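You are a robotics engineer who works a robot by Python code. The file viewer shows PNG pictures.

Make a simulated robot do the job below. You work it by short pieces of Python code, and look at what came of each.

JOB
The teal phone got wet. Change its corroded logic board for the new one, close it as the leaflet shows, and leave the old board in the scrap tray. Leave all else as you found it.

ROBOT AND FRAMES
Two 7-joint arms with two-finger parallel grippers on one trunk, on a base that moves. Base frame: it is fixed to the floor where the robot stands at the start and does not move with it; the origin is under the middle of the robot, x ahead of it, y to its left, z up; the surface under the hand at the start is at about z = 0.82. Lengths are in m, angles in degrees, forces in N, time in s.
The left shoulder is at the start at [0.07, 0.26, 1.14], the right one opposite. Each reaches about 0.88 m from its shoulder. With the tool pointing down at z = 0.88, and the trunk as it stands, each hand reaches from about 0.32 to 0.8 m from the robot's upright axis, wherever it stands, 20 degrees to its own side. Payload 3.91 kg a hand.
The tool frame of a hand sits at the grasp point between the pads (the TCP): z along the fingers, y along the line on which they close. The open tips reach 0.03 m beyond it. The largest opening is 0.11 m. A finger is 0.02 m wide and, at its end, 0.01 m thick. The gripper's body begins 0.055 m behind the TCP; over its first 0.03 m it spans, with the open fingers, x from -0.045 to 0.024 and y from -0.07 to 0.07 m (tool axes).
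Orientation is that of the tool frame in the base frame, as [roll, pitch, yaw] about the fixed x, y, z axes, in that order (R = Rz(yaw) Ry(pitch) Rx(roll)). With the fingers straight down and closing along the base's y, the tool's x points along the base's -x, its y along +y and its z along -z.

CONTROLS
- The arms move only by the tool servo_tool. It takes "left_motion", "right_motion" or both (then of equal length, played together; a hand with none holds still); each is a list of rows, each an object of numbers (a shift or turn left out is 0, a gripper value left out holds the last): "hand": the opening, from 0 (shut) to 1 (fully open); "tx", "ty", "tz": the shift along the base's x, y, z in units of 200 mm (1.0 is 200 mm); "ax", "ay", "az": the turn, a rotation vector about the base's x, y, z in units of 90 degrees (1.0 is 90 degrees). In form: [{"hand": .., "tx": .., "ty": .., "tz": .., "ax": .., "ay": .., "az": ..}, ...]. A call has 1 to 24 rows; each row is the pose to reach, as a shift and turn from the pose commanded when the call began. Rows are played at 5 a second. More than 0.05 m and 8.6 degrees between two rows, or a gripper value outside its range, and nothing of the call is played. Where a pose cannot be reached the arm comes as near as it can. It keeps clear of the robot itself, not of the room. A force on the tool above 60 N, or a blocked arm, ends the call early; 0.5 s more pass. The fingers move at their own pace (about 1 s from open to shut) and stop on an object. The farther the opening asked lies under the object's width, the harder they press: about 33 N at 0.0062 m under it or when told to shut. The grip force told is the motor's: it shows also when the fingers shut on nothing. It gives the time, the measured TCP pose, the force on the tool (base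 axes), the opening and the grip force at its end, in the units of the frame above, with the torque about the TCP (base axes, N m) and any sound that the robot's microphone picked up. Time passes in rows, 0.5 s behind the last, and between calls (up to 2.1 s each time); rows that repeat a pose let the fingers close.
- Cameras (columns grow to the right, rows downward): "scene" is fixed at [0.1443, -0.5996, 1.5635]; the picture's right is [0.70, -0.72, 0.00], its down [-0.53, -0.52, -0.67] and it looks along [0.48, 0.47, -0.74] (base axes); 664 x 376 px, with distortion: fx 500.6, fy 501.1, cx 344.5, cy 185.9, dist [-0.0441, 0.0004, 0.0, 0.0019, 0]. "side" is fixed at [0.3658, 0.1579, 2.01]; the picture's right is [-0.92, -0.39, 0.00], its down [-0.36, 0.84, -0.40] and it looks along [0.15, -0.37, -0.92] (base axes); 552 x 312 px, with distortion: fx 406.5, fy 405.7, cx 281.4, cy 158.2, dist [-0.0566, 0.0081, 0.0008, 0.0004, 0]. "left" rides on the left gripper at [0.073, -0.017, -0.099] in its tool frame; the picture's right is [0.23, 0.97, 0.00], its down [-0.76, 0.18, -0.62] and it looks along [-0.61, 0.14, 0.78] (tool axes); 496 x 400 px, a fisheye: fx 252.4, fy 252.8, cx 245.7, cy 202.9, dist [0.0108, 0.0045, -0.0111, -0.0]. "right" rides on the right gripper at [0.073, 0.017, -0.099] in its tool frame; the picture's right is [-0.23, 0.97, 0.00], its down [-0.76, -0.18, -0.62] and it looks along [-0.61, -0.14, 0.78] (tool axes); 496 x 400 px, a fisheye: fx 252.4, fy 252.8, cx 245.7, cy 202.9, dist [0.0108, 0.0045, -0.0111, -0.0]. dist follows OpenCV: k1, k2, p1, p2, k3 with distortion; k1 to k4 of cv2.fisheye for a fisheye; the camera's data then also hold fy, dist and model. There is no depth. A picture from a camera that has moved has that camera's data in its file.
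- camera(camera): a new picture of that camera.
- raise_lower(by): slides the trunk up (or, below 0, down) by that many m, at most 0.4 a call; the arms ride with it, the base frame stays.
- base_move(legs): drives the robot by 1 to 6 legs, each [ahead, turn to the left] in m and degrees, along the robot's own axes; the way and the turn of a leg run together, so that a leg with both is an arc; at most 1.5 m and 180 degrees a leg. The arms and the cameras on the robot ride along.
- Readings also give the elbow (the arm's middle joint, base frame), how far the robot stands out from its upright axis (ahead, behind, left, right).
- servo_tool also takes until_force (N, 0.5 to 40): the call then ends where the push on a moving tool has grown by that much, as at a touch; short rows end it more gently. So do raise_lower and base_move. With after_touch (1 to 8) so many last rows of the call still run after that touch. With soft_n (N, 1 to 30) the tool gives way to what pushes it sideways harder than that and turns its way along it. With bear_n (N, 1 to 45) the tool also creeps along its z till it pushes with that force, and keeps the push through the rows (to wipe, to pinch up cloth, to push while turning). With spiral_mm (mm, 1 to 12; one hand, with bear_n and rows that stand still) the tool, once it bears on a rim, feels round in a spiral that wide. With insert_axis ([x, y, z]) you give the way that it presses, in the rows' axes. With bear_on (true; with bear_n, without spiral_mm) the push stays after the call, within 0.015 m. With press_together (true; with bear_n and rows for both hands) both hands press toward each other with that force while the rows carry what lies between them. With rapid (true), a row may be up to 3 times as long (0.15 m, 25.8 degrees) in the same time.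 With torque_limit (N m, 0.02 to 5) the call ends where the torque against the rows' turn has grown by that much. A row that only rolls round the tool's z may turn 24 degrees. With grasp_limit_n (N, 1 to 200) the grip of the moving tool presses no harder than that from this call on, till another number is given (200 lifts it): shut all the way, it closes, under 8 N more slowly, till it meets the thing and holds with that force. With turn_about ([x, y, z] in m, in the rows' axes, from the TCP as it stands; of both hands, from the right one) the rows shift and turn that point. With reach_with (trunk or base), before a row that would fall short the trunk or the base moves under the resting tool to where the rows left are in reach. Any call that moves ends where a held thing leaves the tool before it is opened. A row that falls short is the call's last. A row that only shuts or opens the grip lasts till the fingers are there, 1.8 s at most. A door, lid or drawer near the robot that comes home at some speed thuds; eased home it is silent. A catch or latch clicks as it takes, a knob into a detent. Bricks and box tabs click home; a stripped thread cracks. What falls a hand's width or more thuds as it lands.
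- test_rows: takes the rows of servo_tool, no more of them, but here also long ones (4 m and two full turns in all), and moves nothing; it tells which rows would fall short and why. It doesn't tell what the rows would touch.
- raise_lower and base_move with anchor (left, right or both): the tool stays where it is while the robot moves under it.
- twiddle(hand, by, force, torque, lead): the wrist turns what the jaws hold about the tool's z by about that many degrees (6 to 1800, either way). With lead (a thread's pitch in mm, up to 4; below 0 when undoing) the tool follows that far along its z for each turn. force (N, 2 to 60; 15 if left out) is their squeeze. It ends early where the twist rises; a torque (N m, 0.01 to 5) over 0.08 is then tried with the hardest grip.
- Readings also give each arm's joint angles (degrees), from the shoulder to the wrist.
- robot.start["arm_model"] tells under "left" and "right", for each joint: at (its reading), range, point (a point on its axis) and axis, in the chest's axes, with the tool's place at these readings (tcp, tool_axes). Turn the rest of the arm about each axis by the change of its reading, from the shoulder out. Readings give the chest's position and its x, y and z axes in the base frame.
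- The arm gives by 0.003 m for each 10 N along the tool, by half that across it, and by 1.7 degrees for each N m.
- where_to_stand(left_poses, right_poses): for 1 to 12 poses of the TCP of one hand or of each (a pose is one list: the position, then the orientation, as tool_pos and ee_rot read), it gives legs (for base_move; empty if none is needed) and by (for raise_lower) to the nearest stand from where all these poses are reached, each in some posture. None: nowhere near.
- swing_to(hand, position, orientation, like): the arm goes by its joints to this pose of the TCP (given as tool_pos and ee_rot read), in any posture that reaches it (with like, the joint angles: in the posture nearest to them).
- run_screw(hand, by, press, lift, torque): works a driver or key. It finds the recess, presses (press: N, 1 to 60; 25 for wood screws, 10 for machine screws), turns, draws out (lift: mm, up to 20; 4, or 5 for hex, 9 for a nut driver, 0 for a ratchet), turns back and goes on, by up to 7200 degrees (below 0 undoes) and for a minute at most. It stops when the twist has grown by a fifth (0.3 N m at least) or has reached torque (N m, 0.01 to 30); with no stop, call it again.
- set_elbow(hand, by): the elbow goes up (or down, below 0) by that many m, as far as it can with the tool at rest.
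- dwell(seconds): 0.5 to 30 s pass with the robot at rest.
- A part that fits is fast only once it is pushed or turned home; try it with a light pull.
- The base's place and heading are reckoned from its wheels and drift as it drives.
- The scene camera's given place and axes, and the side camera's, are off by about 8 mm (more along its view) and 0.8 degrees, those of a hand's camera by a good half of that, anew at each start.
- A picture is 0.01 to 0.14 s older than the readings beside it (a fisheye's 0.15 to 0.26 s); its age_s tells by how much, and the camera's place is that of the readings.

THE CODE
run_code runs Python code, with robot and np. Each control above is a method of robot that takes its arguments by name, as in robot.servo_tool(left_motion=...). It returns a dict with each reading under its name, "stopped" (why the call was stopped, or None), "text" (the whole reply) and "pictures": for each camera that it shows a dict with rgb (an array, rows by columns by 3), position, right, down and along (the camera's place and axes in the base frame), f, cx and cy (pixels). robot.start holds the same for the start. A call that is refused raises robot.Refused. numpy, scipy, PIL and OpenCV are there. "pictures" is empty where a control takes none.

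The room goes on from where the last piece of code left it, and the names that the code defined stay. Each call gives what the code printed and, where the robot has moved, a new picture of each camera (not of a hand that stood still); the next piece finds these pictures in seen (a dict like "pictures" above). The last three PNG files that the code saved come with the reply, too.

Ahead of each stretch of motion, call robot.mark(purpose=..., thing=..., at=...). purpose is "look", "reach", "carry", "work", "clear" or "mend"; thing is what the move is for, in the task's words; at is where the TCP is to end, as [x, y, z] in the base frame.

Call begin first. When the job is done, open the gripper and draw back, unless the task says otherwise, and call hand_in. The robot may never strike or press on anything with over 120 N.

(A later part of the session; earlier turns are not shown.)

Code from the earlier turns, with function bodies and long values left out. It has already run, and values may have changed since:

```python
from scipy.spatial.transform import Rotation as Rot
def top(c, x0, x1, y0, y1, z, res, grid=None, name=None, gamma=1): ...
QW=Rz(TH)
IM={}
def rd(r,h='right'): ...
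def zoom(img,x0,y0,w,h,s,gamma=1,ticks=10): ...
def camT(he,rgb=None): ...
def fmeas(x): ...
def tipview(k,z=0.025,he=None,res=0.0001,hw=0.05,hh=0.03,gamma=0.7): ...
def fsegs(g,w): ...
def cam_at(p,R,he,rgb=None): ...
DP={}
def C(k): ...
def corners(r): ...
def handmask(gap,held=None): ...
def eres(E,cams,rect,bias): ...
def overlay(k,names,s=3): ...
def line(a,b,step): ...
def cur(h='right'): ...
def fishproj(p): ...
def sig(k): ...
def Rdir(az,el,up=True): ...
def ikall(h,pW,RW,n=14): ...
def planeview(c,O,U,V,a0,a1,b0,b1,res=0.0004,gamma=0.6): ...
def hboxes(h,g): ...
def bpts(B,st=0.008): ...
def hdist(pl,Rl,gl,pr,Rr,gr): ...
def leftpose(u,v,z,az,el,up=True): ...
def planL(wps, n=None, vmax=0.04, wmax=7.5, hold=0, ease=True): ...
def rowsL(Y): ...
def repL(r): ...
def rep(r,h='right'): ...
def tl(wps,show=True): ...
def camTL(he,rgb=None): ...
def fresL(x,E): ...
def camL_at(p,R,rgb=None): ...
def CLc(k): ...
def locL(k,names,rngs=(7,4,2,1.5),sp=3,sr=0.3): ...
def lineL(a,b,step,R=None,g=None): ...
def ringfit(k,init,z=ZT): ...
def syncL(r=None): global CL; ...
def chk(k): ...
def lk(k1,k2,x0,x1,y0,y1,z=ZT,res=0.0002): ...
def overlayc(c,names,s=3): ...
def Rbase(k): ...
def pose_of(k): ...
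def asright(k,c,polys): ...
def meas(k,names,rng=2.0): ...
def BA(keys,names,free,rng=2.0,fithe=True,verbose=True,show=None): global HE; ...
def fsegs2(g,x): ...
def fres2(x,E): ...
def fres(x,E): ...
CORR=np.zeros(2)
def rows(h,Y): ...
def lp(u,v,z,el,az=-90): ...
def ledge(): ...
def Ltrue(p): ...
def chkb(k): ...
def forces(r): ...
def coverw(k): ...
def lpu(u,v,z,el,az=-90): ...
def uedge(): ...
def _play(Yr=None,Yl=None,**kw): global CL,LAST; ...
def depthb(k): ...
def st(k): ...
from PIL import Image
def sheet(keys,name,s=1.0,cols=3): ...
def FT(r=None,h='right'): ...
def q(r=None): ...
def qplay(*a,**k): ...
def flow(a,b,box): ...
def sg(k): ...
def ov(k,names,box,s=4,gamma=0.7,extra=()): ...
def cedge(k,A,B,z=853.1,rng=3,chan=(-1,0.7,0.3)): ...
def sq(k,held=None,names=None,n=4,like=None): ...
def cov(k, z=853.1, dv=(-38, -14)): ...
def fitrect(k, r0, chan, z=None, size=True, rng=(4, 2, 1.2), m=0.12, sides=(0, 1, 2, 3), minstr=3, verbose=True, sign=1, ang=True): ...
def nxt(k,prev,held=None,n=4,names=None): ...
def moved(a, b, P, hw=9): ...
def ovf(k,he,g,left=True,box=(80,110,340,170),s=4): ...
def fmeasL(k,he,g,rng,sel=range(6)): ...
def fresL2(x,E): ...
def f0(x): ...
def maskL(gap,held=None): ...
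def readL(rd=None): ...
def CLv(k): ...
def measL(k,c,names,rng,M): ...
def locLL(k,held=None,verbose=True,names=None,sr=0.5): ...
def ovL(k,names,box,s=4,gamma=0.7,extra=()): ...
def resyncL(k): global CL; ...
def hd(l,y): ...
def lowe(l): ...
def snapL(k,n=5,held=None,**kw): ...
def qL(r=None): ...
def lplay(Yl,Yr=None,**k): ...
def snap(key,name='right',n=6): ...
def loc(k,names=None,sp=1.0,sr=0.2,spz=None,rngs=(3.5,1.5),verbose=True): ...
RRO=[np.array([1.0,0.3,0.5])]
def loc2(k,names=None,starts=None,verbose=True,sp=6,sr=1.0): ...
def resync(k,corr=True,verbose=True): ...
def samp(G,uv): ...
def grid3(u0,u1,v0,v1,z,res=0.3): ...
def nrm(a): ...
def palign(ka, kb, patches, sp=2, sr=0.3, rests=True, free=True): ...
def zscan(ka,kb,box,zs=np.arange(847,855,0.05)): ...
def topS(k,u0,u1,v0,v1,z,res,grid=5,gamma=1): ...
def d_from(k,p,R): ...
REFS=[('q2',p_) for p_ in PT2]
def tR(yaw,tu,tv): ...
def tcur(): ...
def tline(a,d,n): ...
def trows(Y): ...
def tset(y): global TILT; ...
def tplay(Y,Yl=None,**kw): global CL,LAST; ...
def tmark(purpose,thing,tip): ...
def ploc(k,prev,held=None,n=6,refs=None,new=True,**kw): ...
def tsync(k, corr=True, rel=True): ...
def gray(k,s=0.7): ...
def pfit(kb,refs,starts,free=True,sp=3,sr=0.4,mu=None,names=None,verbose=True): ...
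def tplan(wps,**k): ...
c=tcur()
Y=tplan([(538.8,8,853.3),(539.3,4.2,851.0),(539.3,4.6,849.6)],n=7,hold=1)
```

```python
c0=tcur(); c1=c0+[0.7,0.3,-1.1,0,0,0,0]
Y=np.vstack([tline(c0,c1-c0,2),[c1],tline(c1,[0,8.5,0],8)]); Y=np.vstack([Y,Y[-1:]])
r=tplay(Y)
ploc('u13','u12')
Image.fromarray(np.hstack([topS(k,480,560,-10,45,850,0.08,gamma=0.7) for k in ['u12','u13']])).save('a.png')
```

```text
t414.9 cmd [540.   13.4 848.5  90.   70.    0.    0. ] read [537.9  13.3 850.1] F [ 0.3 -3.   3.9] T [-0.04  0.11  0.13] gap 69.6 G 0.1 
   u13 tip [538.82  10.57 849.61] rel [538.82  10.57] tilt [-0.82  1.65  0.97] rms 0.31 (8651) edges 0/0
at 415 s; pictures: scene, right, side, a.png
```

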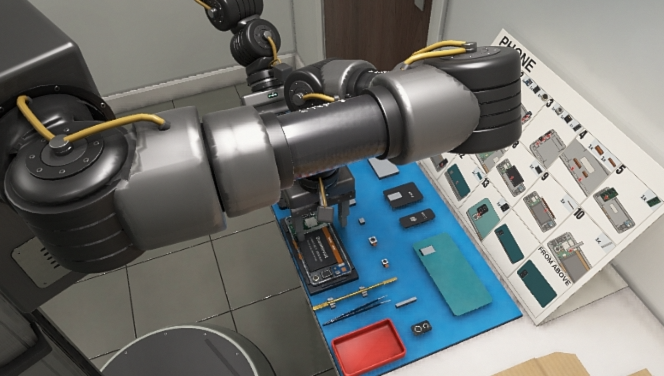

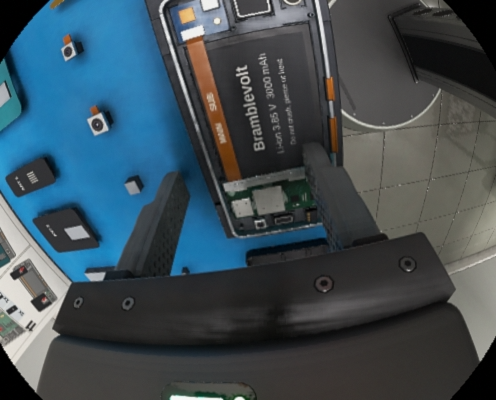

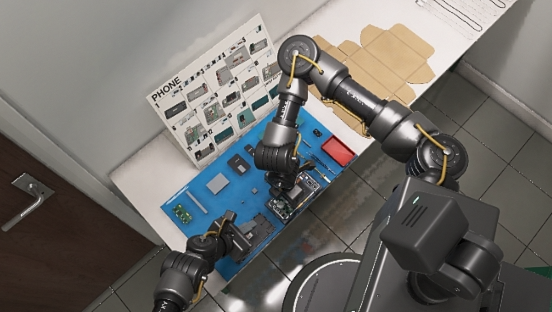

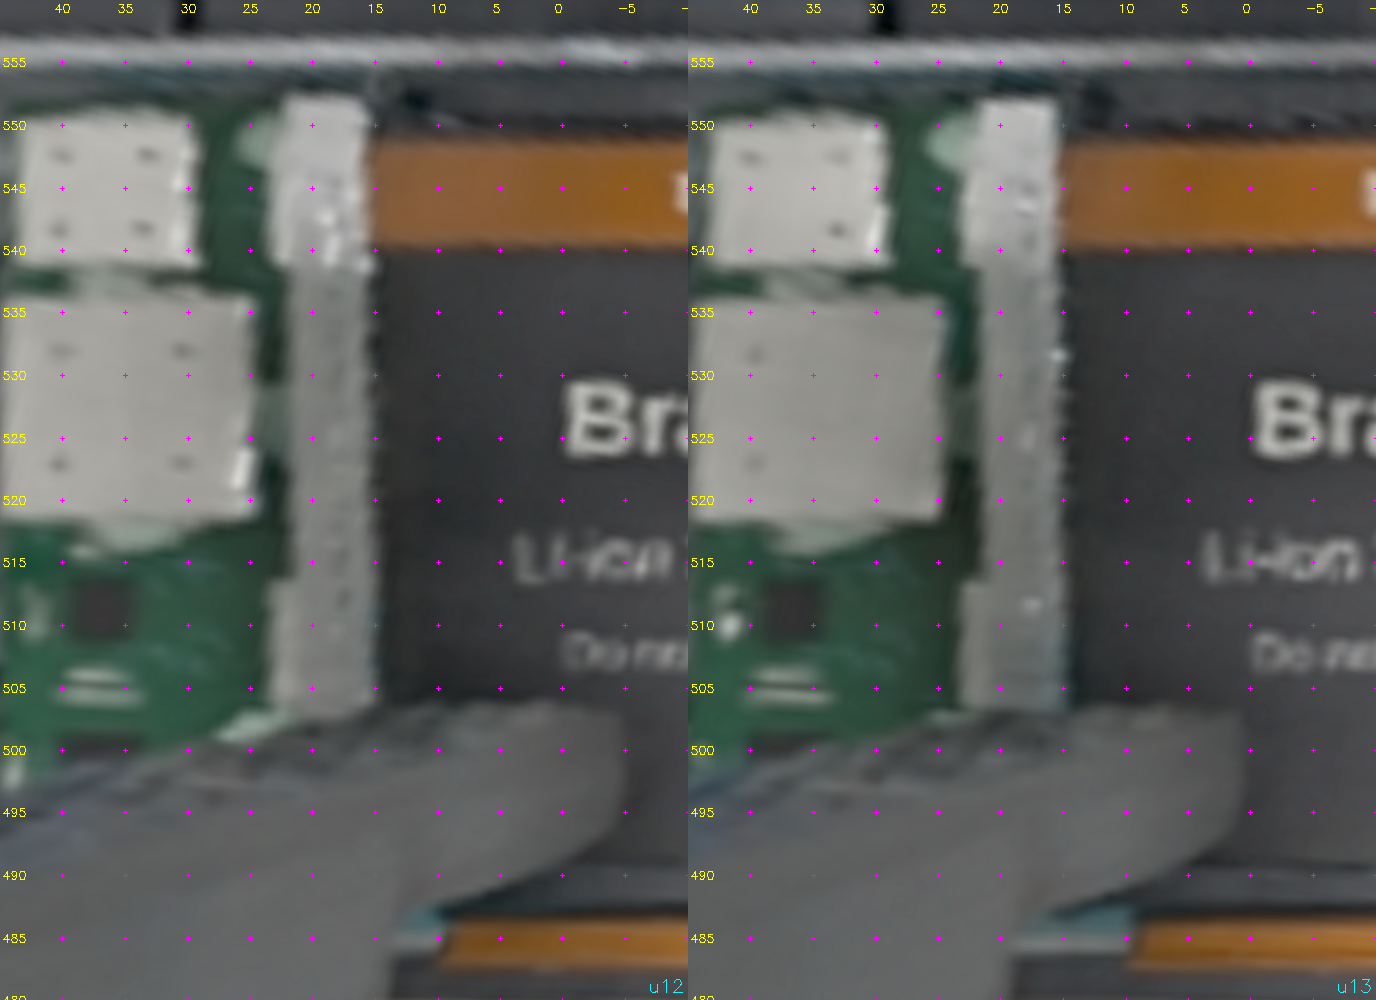

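```python
snapL('l42'); IM['l42b']=None
del IM['l42b']
ims=[top(CLv(k),0.483,0.560,-0.005,0.055,0.850,0.0001,grid=0.005,gamma=0.9) for k in ['l39','l42']]
Image.fromarray(np.hstack(ims)).save('a.png')
Image.fromarray(np.hstack([zoom(IM[k]['rgb'],222,50,80,50,11,gamma=0.9) for k in ['l37','l42']])).save('b.png')
Image.fromarray(zoom(IM['u13']['rgb'],215,150,110,70,14,gamma=0.8,ticks=0)).save('c.png')
```

```text
l42 lower [526.99 149.18 905.22] upper [527.   135.76 918.96] el 44.32 az 90.22 roll -0.20 d [ 0.45 -0.31  7.34  0.22  0.29  0.12] sd [0.2  0.47 0.5 ] score 111/201
at 415 s; pictures: a.png, b.png, c.png
```

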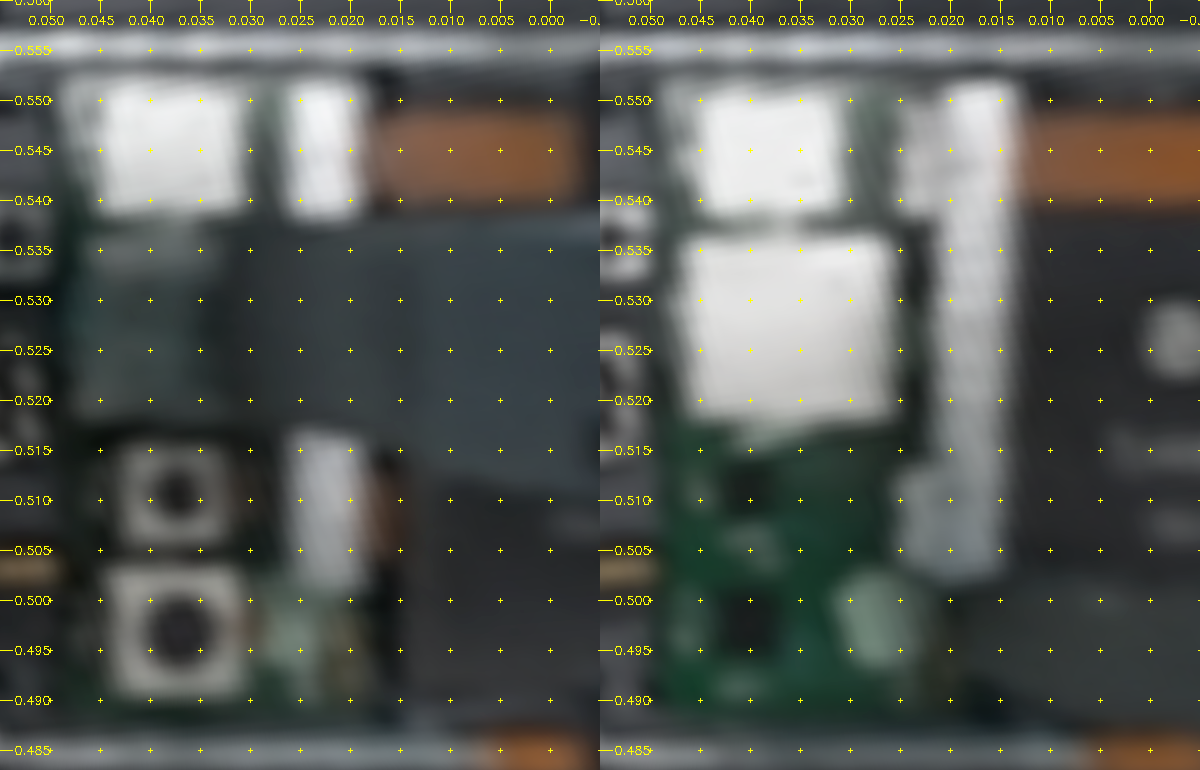

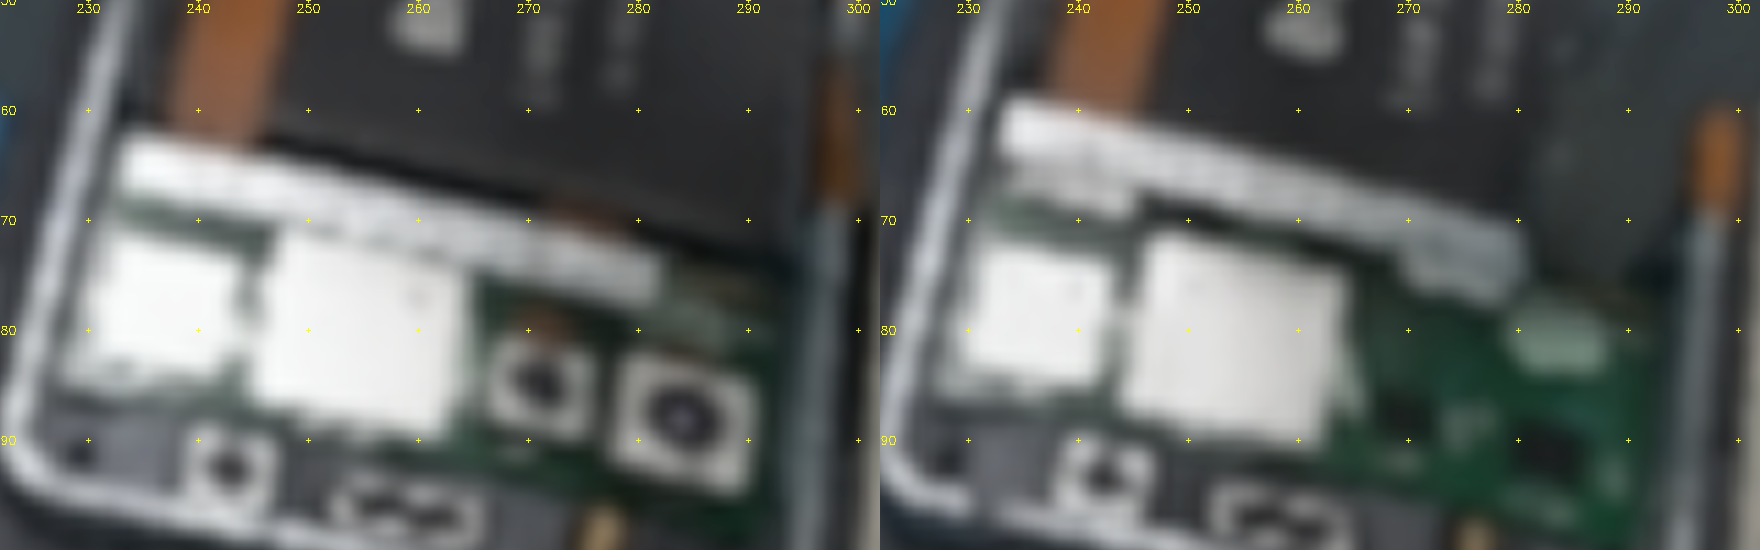

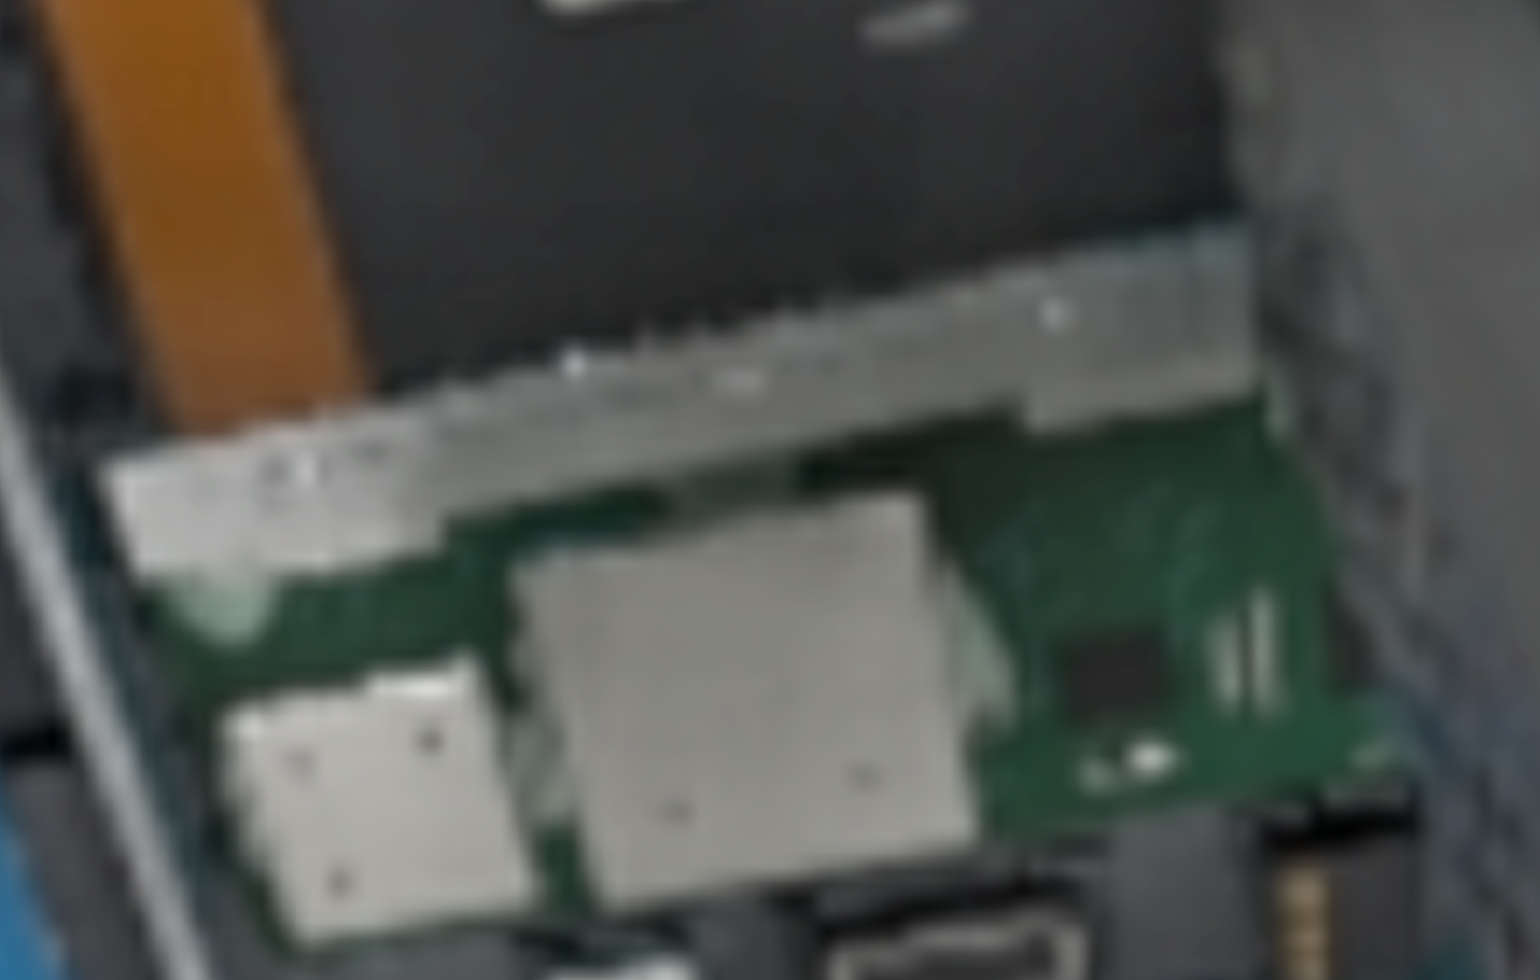

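```python
acc=np.mean([robot.camera(camera='scene')['pictures']['scene']['rgb'].astype(float) for i in range(6)],0).astype(np.uint8)
Image.fromarray(zoom(acc,490,150,150,140,9,ticks=0)).save('a.png')
print([ (k,IM[k]['read']['time_s']) for k in IM if 'read' in IM[k] and k in DP and pose_of(k)[0][0]>0.68])
ims=[topS(k,535,560,8,33,850,0.05,gamma=1.3) for k in ['t0','t19','u0','u3','u8','u10']]
Image.fromarray(np.vstack([np.hstack(ims[:3]),np.hstack(ims[3:])])).save('b.png')
ims=[topS(k,492,517,8,33,850,0.05,gamma=1.0) for k in ['q0','s4','u11','u12','u6','u10']]
Image.fromarray(np.vstack([np.hstack(ims[:3]),np.hstack(ims[3:])])).save('c.png')
```

```text
[('n7', 221.0), ('p21', 301.9), ('p22', 304.4)]
at 415 s; pictures: a.png, b.png, c.png
```

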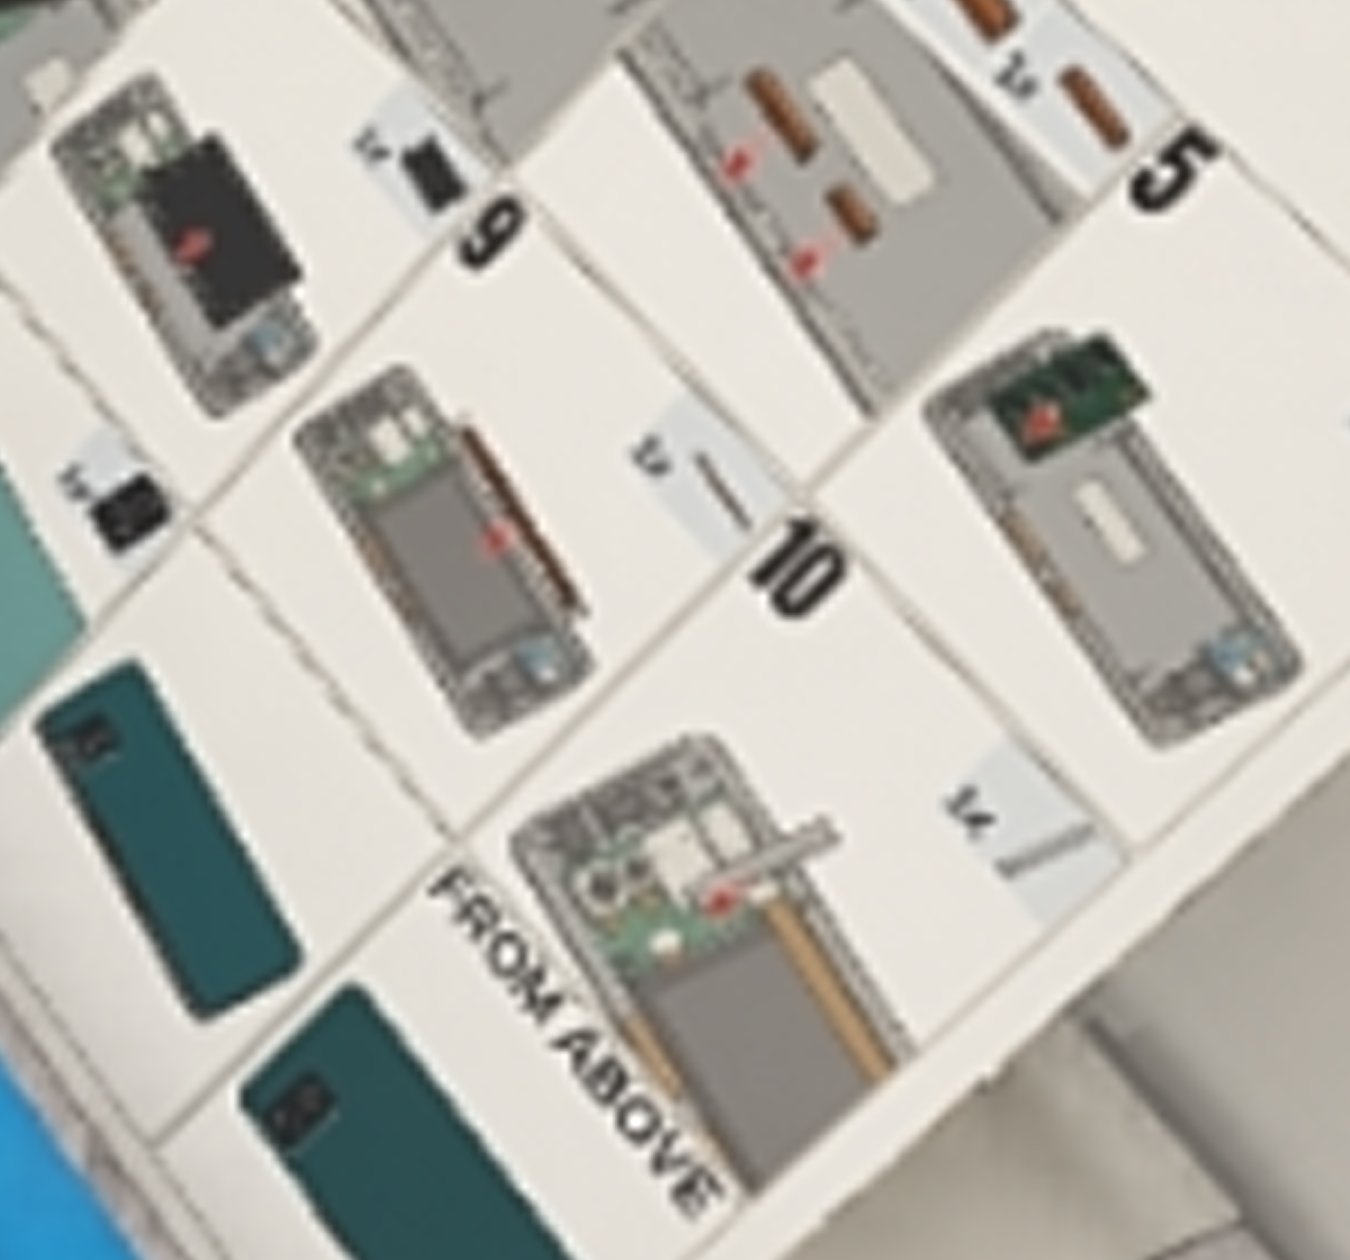

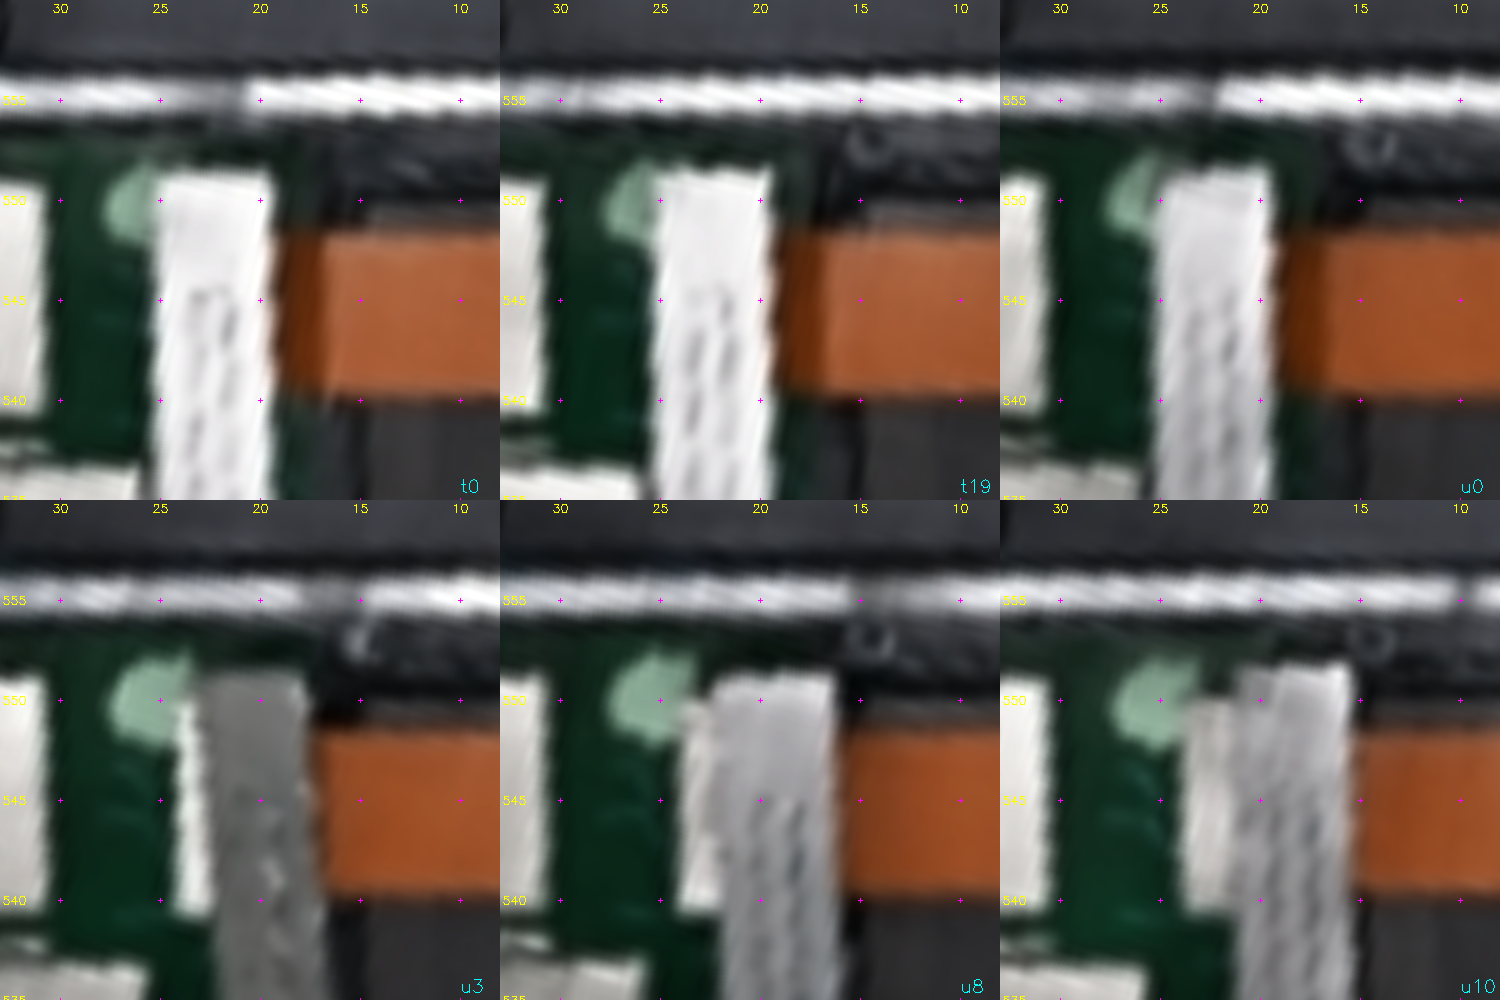

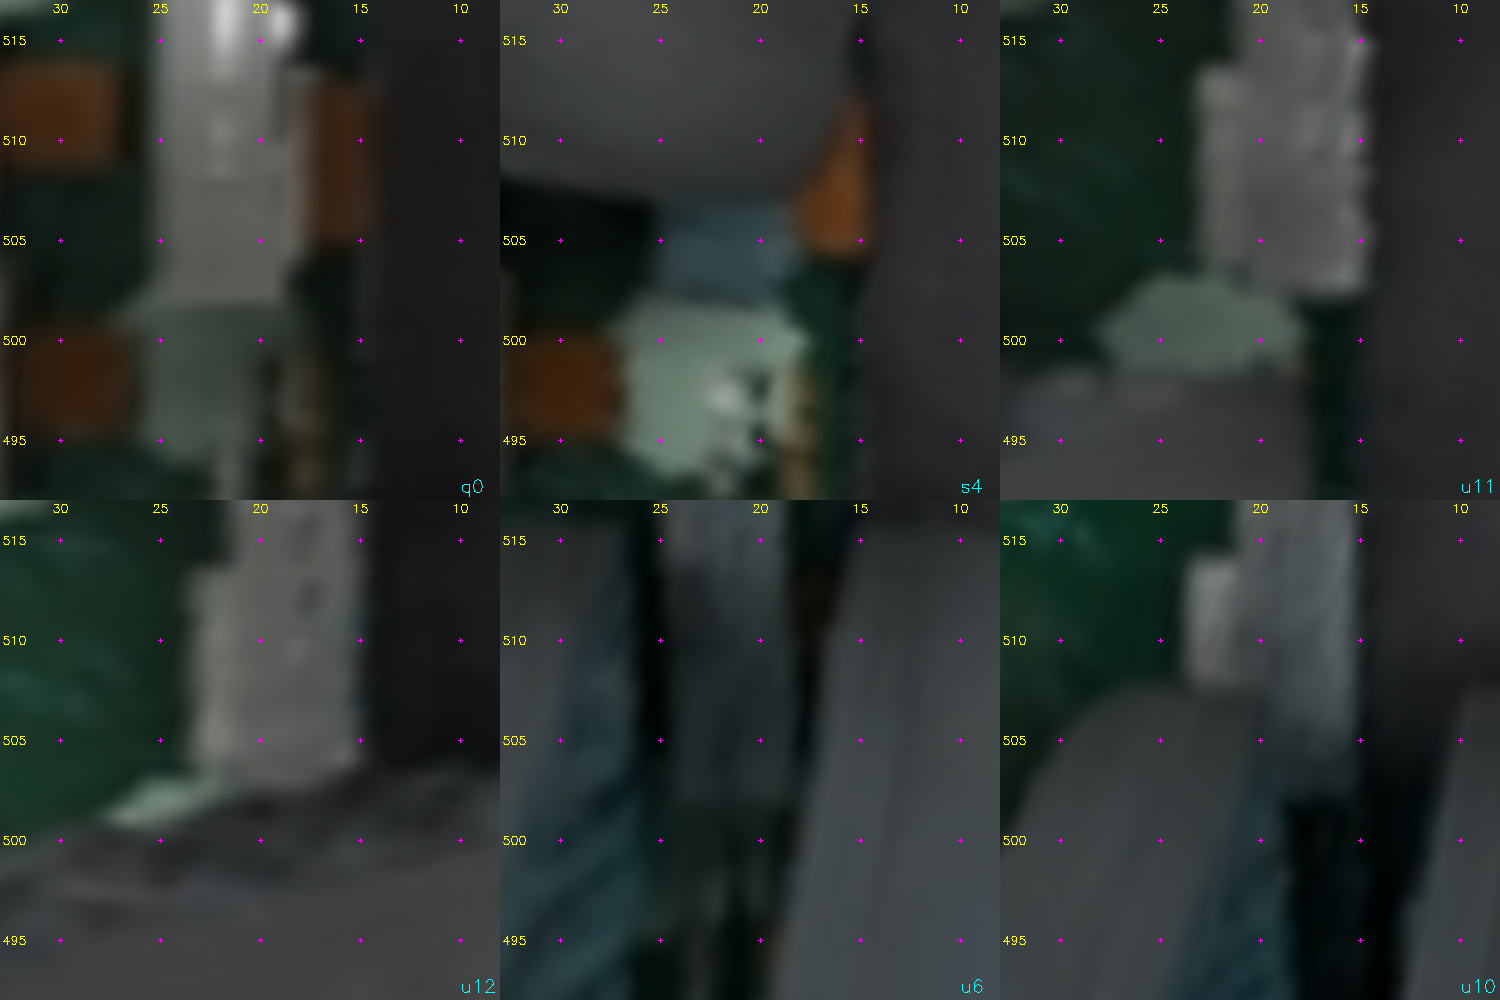

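```python
def rtilt(k):
    Rr=QW.T@Rot.from_euler('xyz',IM[k]['read']['right_ee_rot'],degrees=True).as_matrix(); return np.degrees(Rot.from_matrix(Rr@Rbase(k).T).as_rotvec())
for k in ['q1','q2','q4','r1','r3','s1','s2','t0','t1','t10','t14','t23','u1','u2','u3','u4','u7','u8','u9','u10','u11','u12','u13']: print(k,rtilt(k).round(2),DP[k][3:].round(2))
for k,pv in [('u11','q4'),('u12','u11'),('u13','u12')]:
    ploc(k,pv,new=False,sr=0.05,mu=np.r_[0,0,0,rtilt(k)[:2],0.5])
Image.fromarray(ov('u13',['s3','s4','R_batt'],(0,0,496,400),s=2.4)).save('a.png')
```

```text
q1 [-0.21  0.06 -0.1 ] [-0.04  0.14  0.3 ]
q2 [-0.51  0.01 -0.1 ] [-0.33  0.04  0.24]
q4 [-0.31  0.05 -0.  ] [-0.14  0.05  0.29]
r1 [ 0.1 -0.3  0.1] [0.08 0.14 0.34]
r3 [ 0.1 -0.2  0.1] [-0.01  0.08  0.24]
s1 [-0.36 -0.34  0.1 ] [ 0.07 -0.13  0.55]
s2 [-0.66 -0.29 -0.1 ] [-0.34  0.1   0.46]
t0 [ 0.5 -0.3  0.1] [0.49 0.27 0.46]
t1 [ 0.5 -0.3  0. ] [0.32 0.5  0.56]
t10 [ 0.2 -0.8  0.2] [0.53 0.08 0.56]
t14 [ 0.1 -0.7  0.3] [ 0.2  -0.48  0.38]
t23 [ 0.  -0.2  0.2] [ 0.17 -0.18  0.24]
u1 [ 0.2 -0.4  0.2] [ 0.2  -0.01  0.48]
u2 [ 0.4 -0.5  0.2] [0.39 0.12 0.45]
u3 [ 0.2 -0.5  0.2] [0.37 0.01 0.37]
u4 [ 0.14 -0.54  0.3 ] [-0.26  0.4   0.25]
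u7 [-0.09 -0.56  0.2 ] [0.05 0.13 0.5 ]
u8 [ 0.3  -0.01  0.3 ] [0.27 0.3  0.55]
u9 [ 0.51 -0.5   0.21] [0.58 0.15 0.45]
u10 [ 0.11 -0.51  0.1 ] [0.17 0.41 0.46]
u11 [-0.3 -0.   0.1] [-0.18  0.41  0.46]
u12 [-0.4 -0.4  0.3] [-0.2   0.83  0.56]
u13 [-0.6 -0.1  0.4] [-0.82  1.65  0.97]
   u11 tip [534.35  25.13 853.69] rel [534.39  25.7 ] tilt [-0.32  0.06  0.49] rms 0.26 (8730) edges 22/25
   u12 tip [538.85   4.23 850.56] rel [539.08   4.77] tilt [-0.41 -0.24  0.5 ] rms 0.29 (8516) edges 10/12
   u13 tip [538.81  10.87 849.99] rel [538.93  10.54] tilt [-0.61  0.25  0.75] rms 0.31 (8650) edges 18/20
at 415 s; pictures: a.png
```

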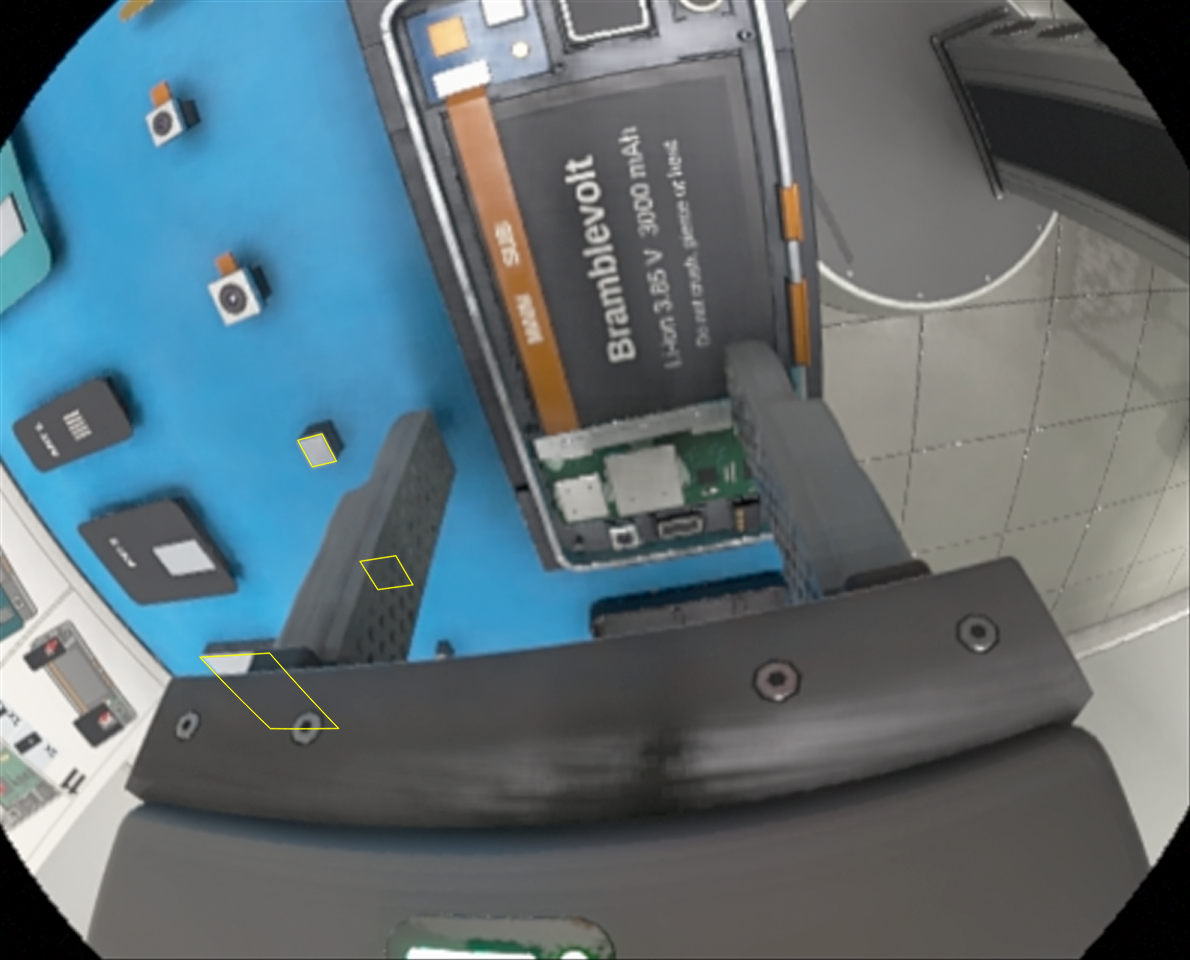

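```python
ROFF=np.array([0.05,-0.33,-0.32])
def rprior(k): return rtilt(k)+Rbase(k)@ROFF
_ploc=ploc
def ploc(k,prev,held=None,n=6,refs=None,new=True,sr=0.08,**kw):
    if new: snap(k,n=n); IM[k]['held']=held
    mu=np.r_[0,0,0,rprior(k)]; pp,Rp=pose_of(prev); rd_=IM[k]['read']
    Rm=Rot.from_rotvec(np.radians(mu[3:])).as_matrix()@Rbase(k)
    dp=QW.T@np.array(rd_['right_tool_pos'])*1000+RRO[0]-IM[k]['cmd'][0]*1000+Rm[:,2]*5+[0,0,5]
    S=[mu.copy(),np.r_[dp,mu[3:]]]; d=d_from(k,pp,Rp)
    if np.abs(d[:3]).max()<8 and np.abs(d[3:]).max()<4: S=[np.r_[d[:3],mu[3:]]]+S
    mu[:3]=dp*0.7
    return pfit(k,REFS if refs is None else refs,S,sr=sr,mu=mu,**kw)
for k,pv in [('r3','r2'),('u2','u1'),('u3','u2'),('u4','u3'),('u5','u4'),('u7','u6'),('u8','u7'),('u9','u8'),('u10','u9'),('u13','u12')]: ploc(k,pv,new=False)
tsync('u13',corr=False); c=tcur(); c[:3]+=[0.3,2.0,-1.3]; tset(c); CORR[:]=[0.1,-0.05]
tmark('reach','connector bracket',[529.5,18.2,850.3])
Y=tplan([(538.8,12,855,92,70),(532,17,859,140,35,0.5),(529.5,18.2,857,177,10,1.3),(529.5,18.2,854,180,10,1.3)],hold=2)
r=tplay(Y)
ploc('u14','u0')
Image.fromarray(topS('u14',495,560,0,45,851,0.06,gamma=0.8)).save('a.png')
```

```text
r3 tip [528.38  22.07 850.48] rel [528.57  21.84] tilt [0.07 0.14 0.26] rms 0.39 (8500) edges 77/84
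   u2 tip [504.7   21.   849.91] rel [504.84  21.69] tilt [ 0.44 -0.12  0.47] rms 0.40 (8674) edges 20/21
   u3 tip [505.22  16.09 850.06] rel [505.36  16.8 ] tilt [ 0.26 -0.14  0.46] rms 0.41 (8406) edges 25/26
   u4 tip [505.62  16.53 850.5 ] rel [506.04  17.41] tilt [ 0.07 -0.15  0.27] rms 0.43 (8335) edges 15/16
   u5 tip [506.11  18.17 850.58] rel [506.13  18.54] tilt [ 0.33 -0.05  0.3 ] rms 0.42 (8517) edges 16/16
   u7 tip [505.87  21.01 850.09] rel [506.01  21.43] tilt [-0.03 -0.2   0.52] rms 0.40 (8577) edges 19/20
   u8 tip [506.21  16.89 850.19] rel [506.39  17.33] tilt [0.33 0.36 0.57] rms 0.41 (8253) edges 21/22
   u9 tip [506.38  14.17 850.76] rel [506.72  14.67] tilt [ 0.54 -0.12  0.48] rms 0.41 (8017) edges 24/25
   u10 tip [497.91  14.11 850.57] rel [498.19  14.36] tilt [ 0.15 -0.06  0.45] rms 0.43 (8513) edges 7/8
   u13 tip [539.48  11.16 849.94] rel [538.9   10.58] tilt [-0.29  0.83  0.82] rms 0.31 (8644) edges 18/20
   sync [-1.1  -2.82  1.44] corr [0. 0.]
t418.6 cmd [529.5  18.2 854.  180.   10.    1.3   0. ] read [531.2  19.3 853.8] F [-0.1  0.4  0. ] T [ 0.01 -0.03 -0.03] gap 9.5 G 0.0 
   u14 tip [530.09  19.13 854.37] rel [530.61  18.92] tilt [0.47 0.12 0.59] rms 0.40 (7429) edges 83/90
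at 419 s; pictures: scene, right, side, a.png
```

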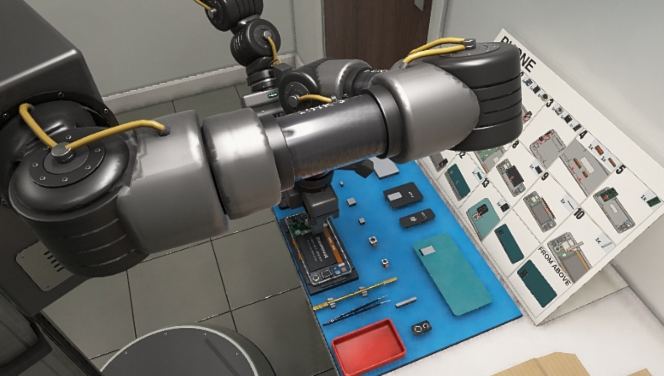

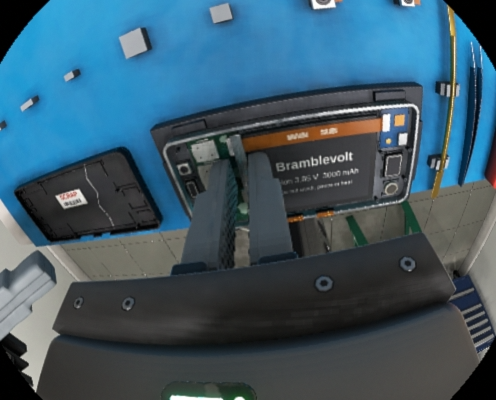

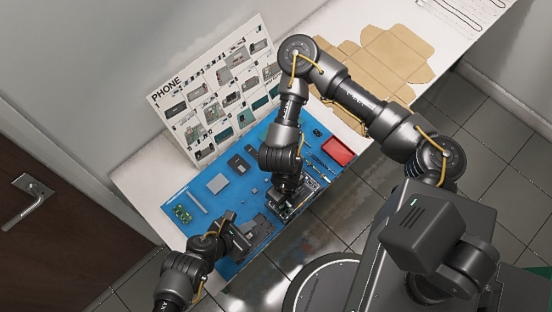

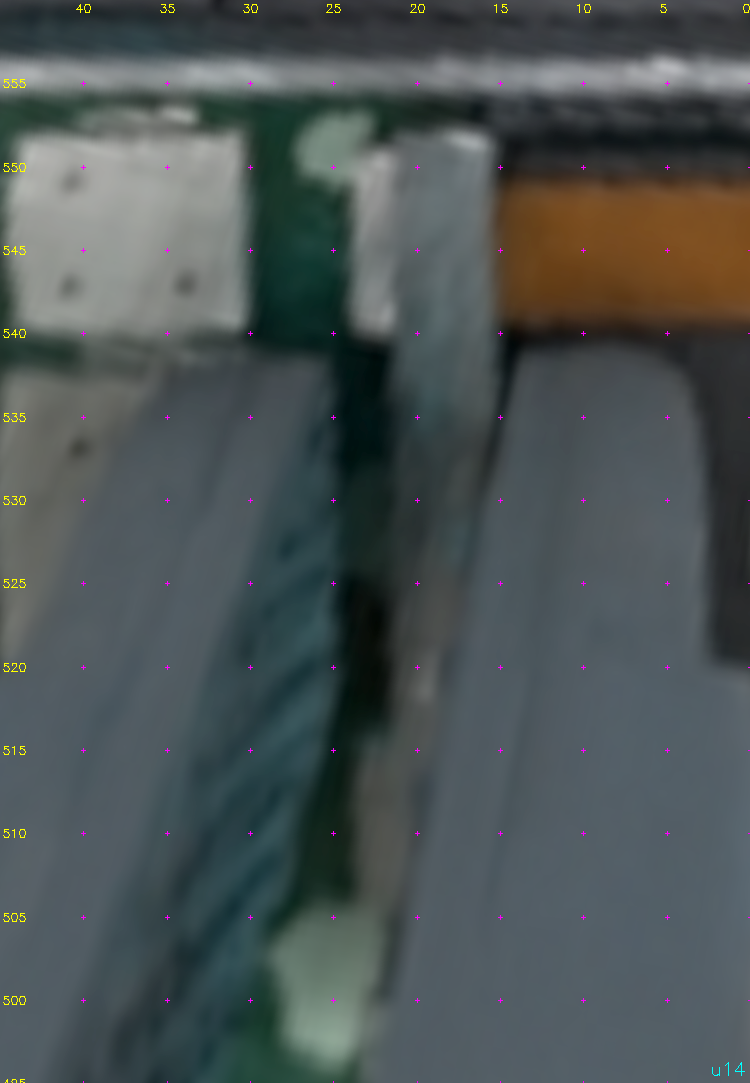

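```python
tsync('u14',corr=False); c=tcur(); c[:3]=(c[:3]+[529.5,18.2,854])/2; tset(c); CORR[:]=[-0.6,-0.1]
Y=tplan([(529.0,18.3,851.8,179.6)],n=3); Y=np.vstack([Y,tline(Y[-1],[0,0,-2.6],5)]); Y=np.vstack([Y,Y[-1:]])
r=tplay(Y)
ploc('u15','u14')
Image.fromarray(topS('u15',495,560,0,45,851,0.06,gamma=0.8)).save('a.png')
```

```text
sync [1.11 0.72 0.37] corr [0. 0.]
t420.5 cmd [529.   18.3 849.2 179.6  10.    1.3   0. ] read [528.6  17.3 849.7] F [-0.  -0.2  3.2] T [-0.07  0.02 -0.01] gap 9.5 G 0.1 
   u15 tip [528.14  18.17 850.6 ] rel [528.61  18.02] tilt [-0.14 -0.11  0.42] rms 0.40 (7321) edges 76/84
at 421 s; pictures: scene, right, side, a.png
```

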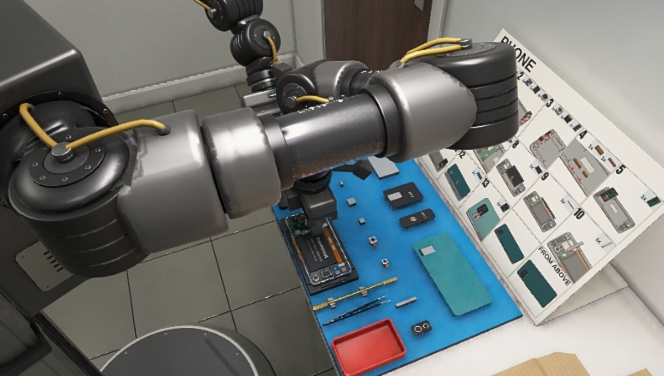

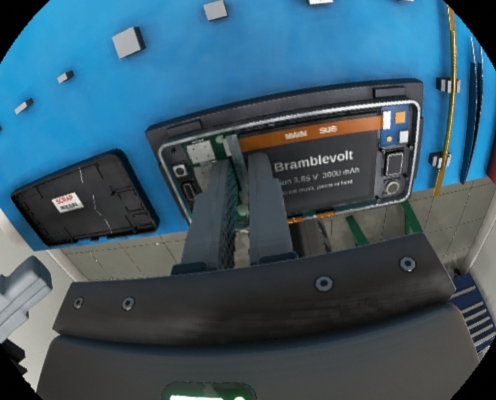

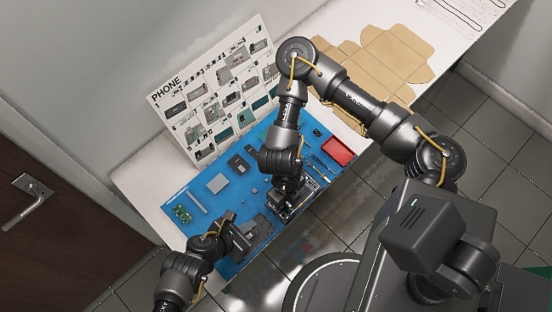

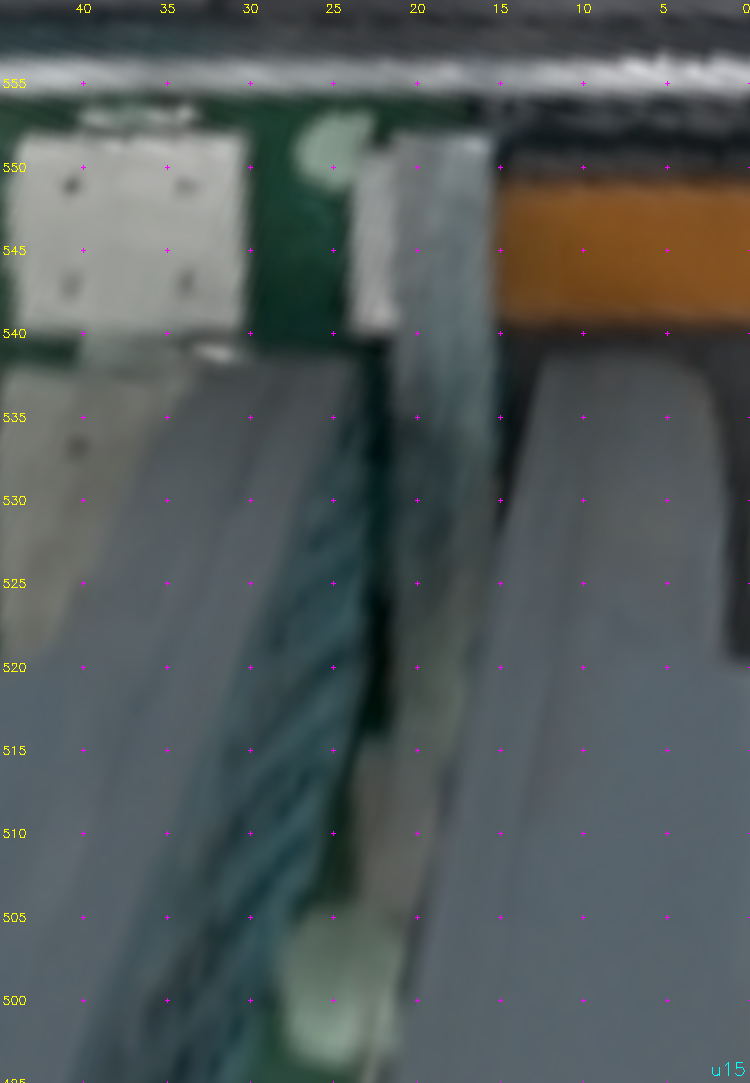

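```python
c0=tcur(); c1=c0+[0.5,0.2,0.25,0,0,0,0]; c1[5]=0.1; c2=c1.copy(); c2[4]=5.1
r=tplay([(c0+c1)/2,c1,c2,c2,c2,c2],grasp_limit_n=1)
ploc('u16','u15')
Image.fromarray(np.hstack([topS(k,495,560,0,40,851,0.06,gamma=0.8) for k in ['u15','u16']])).save('a.png')
```

```text
t422.2 cmd [529.5  18.5 849.4 179.6   5.1   0.1   0. ] read [528.5  19.8 849.2] F [-0.3 -0.2  1.2] T [ 0.   -0.03  0.02] gap 5.4 G 7.6 
   u16 tip [528.9   18.87 850.54] rel [529.42  18.66] tilt [-0.14 -0.08  0.44] rms 0.40 (7825) edges 80/86
at 422 s; pictures: scene, right, side, a.png
```

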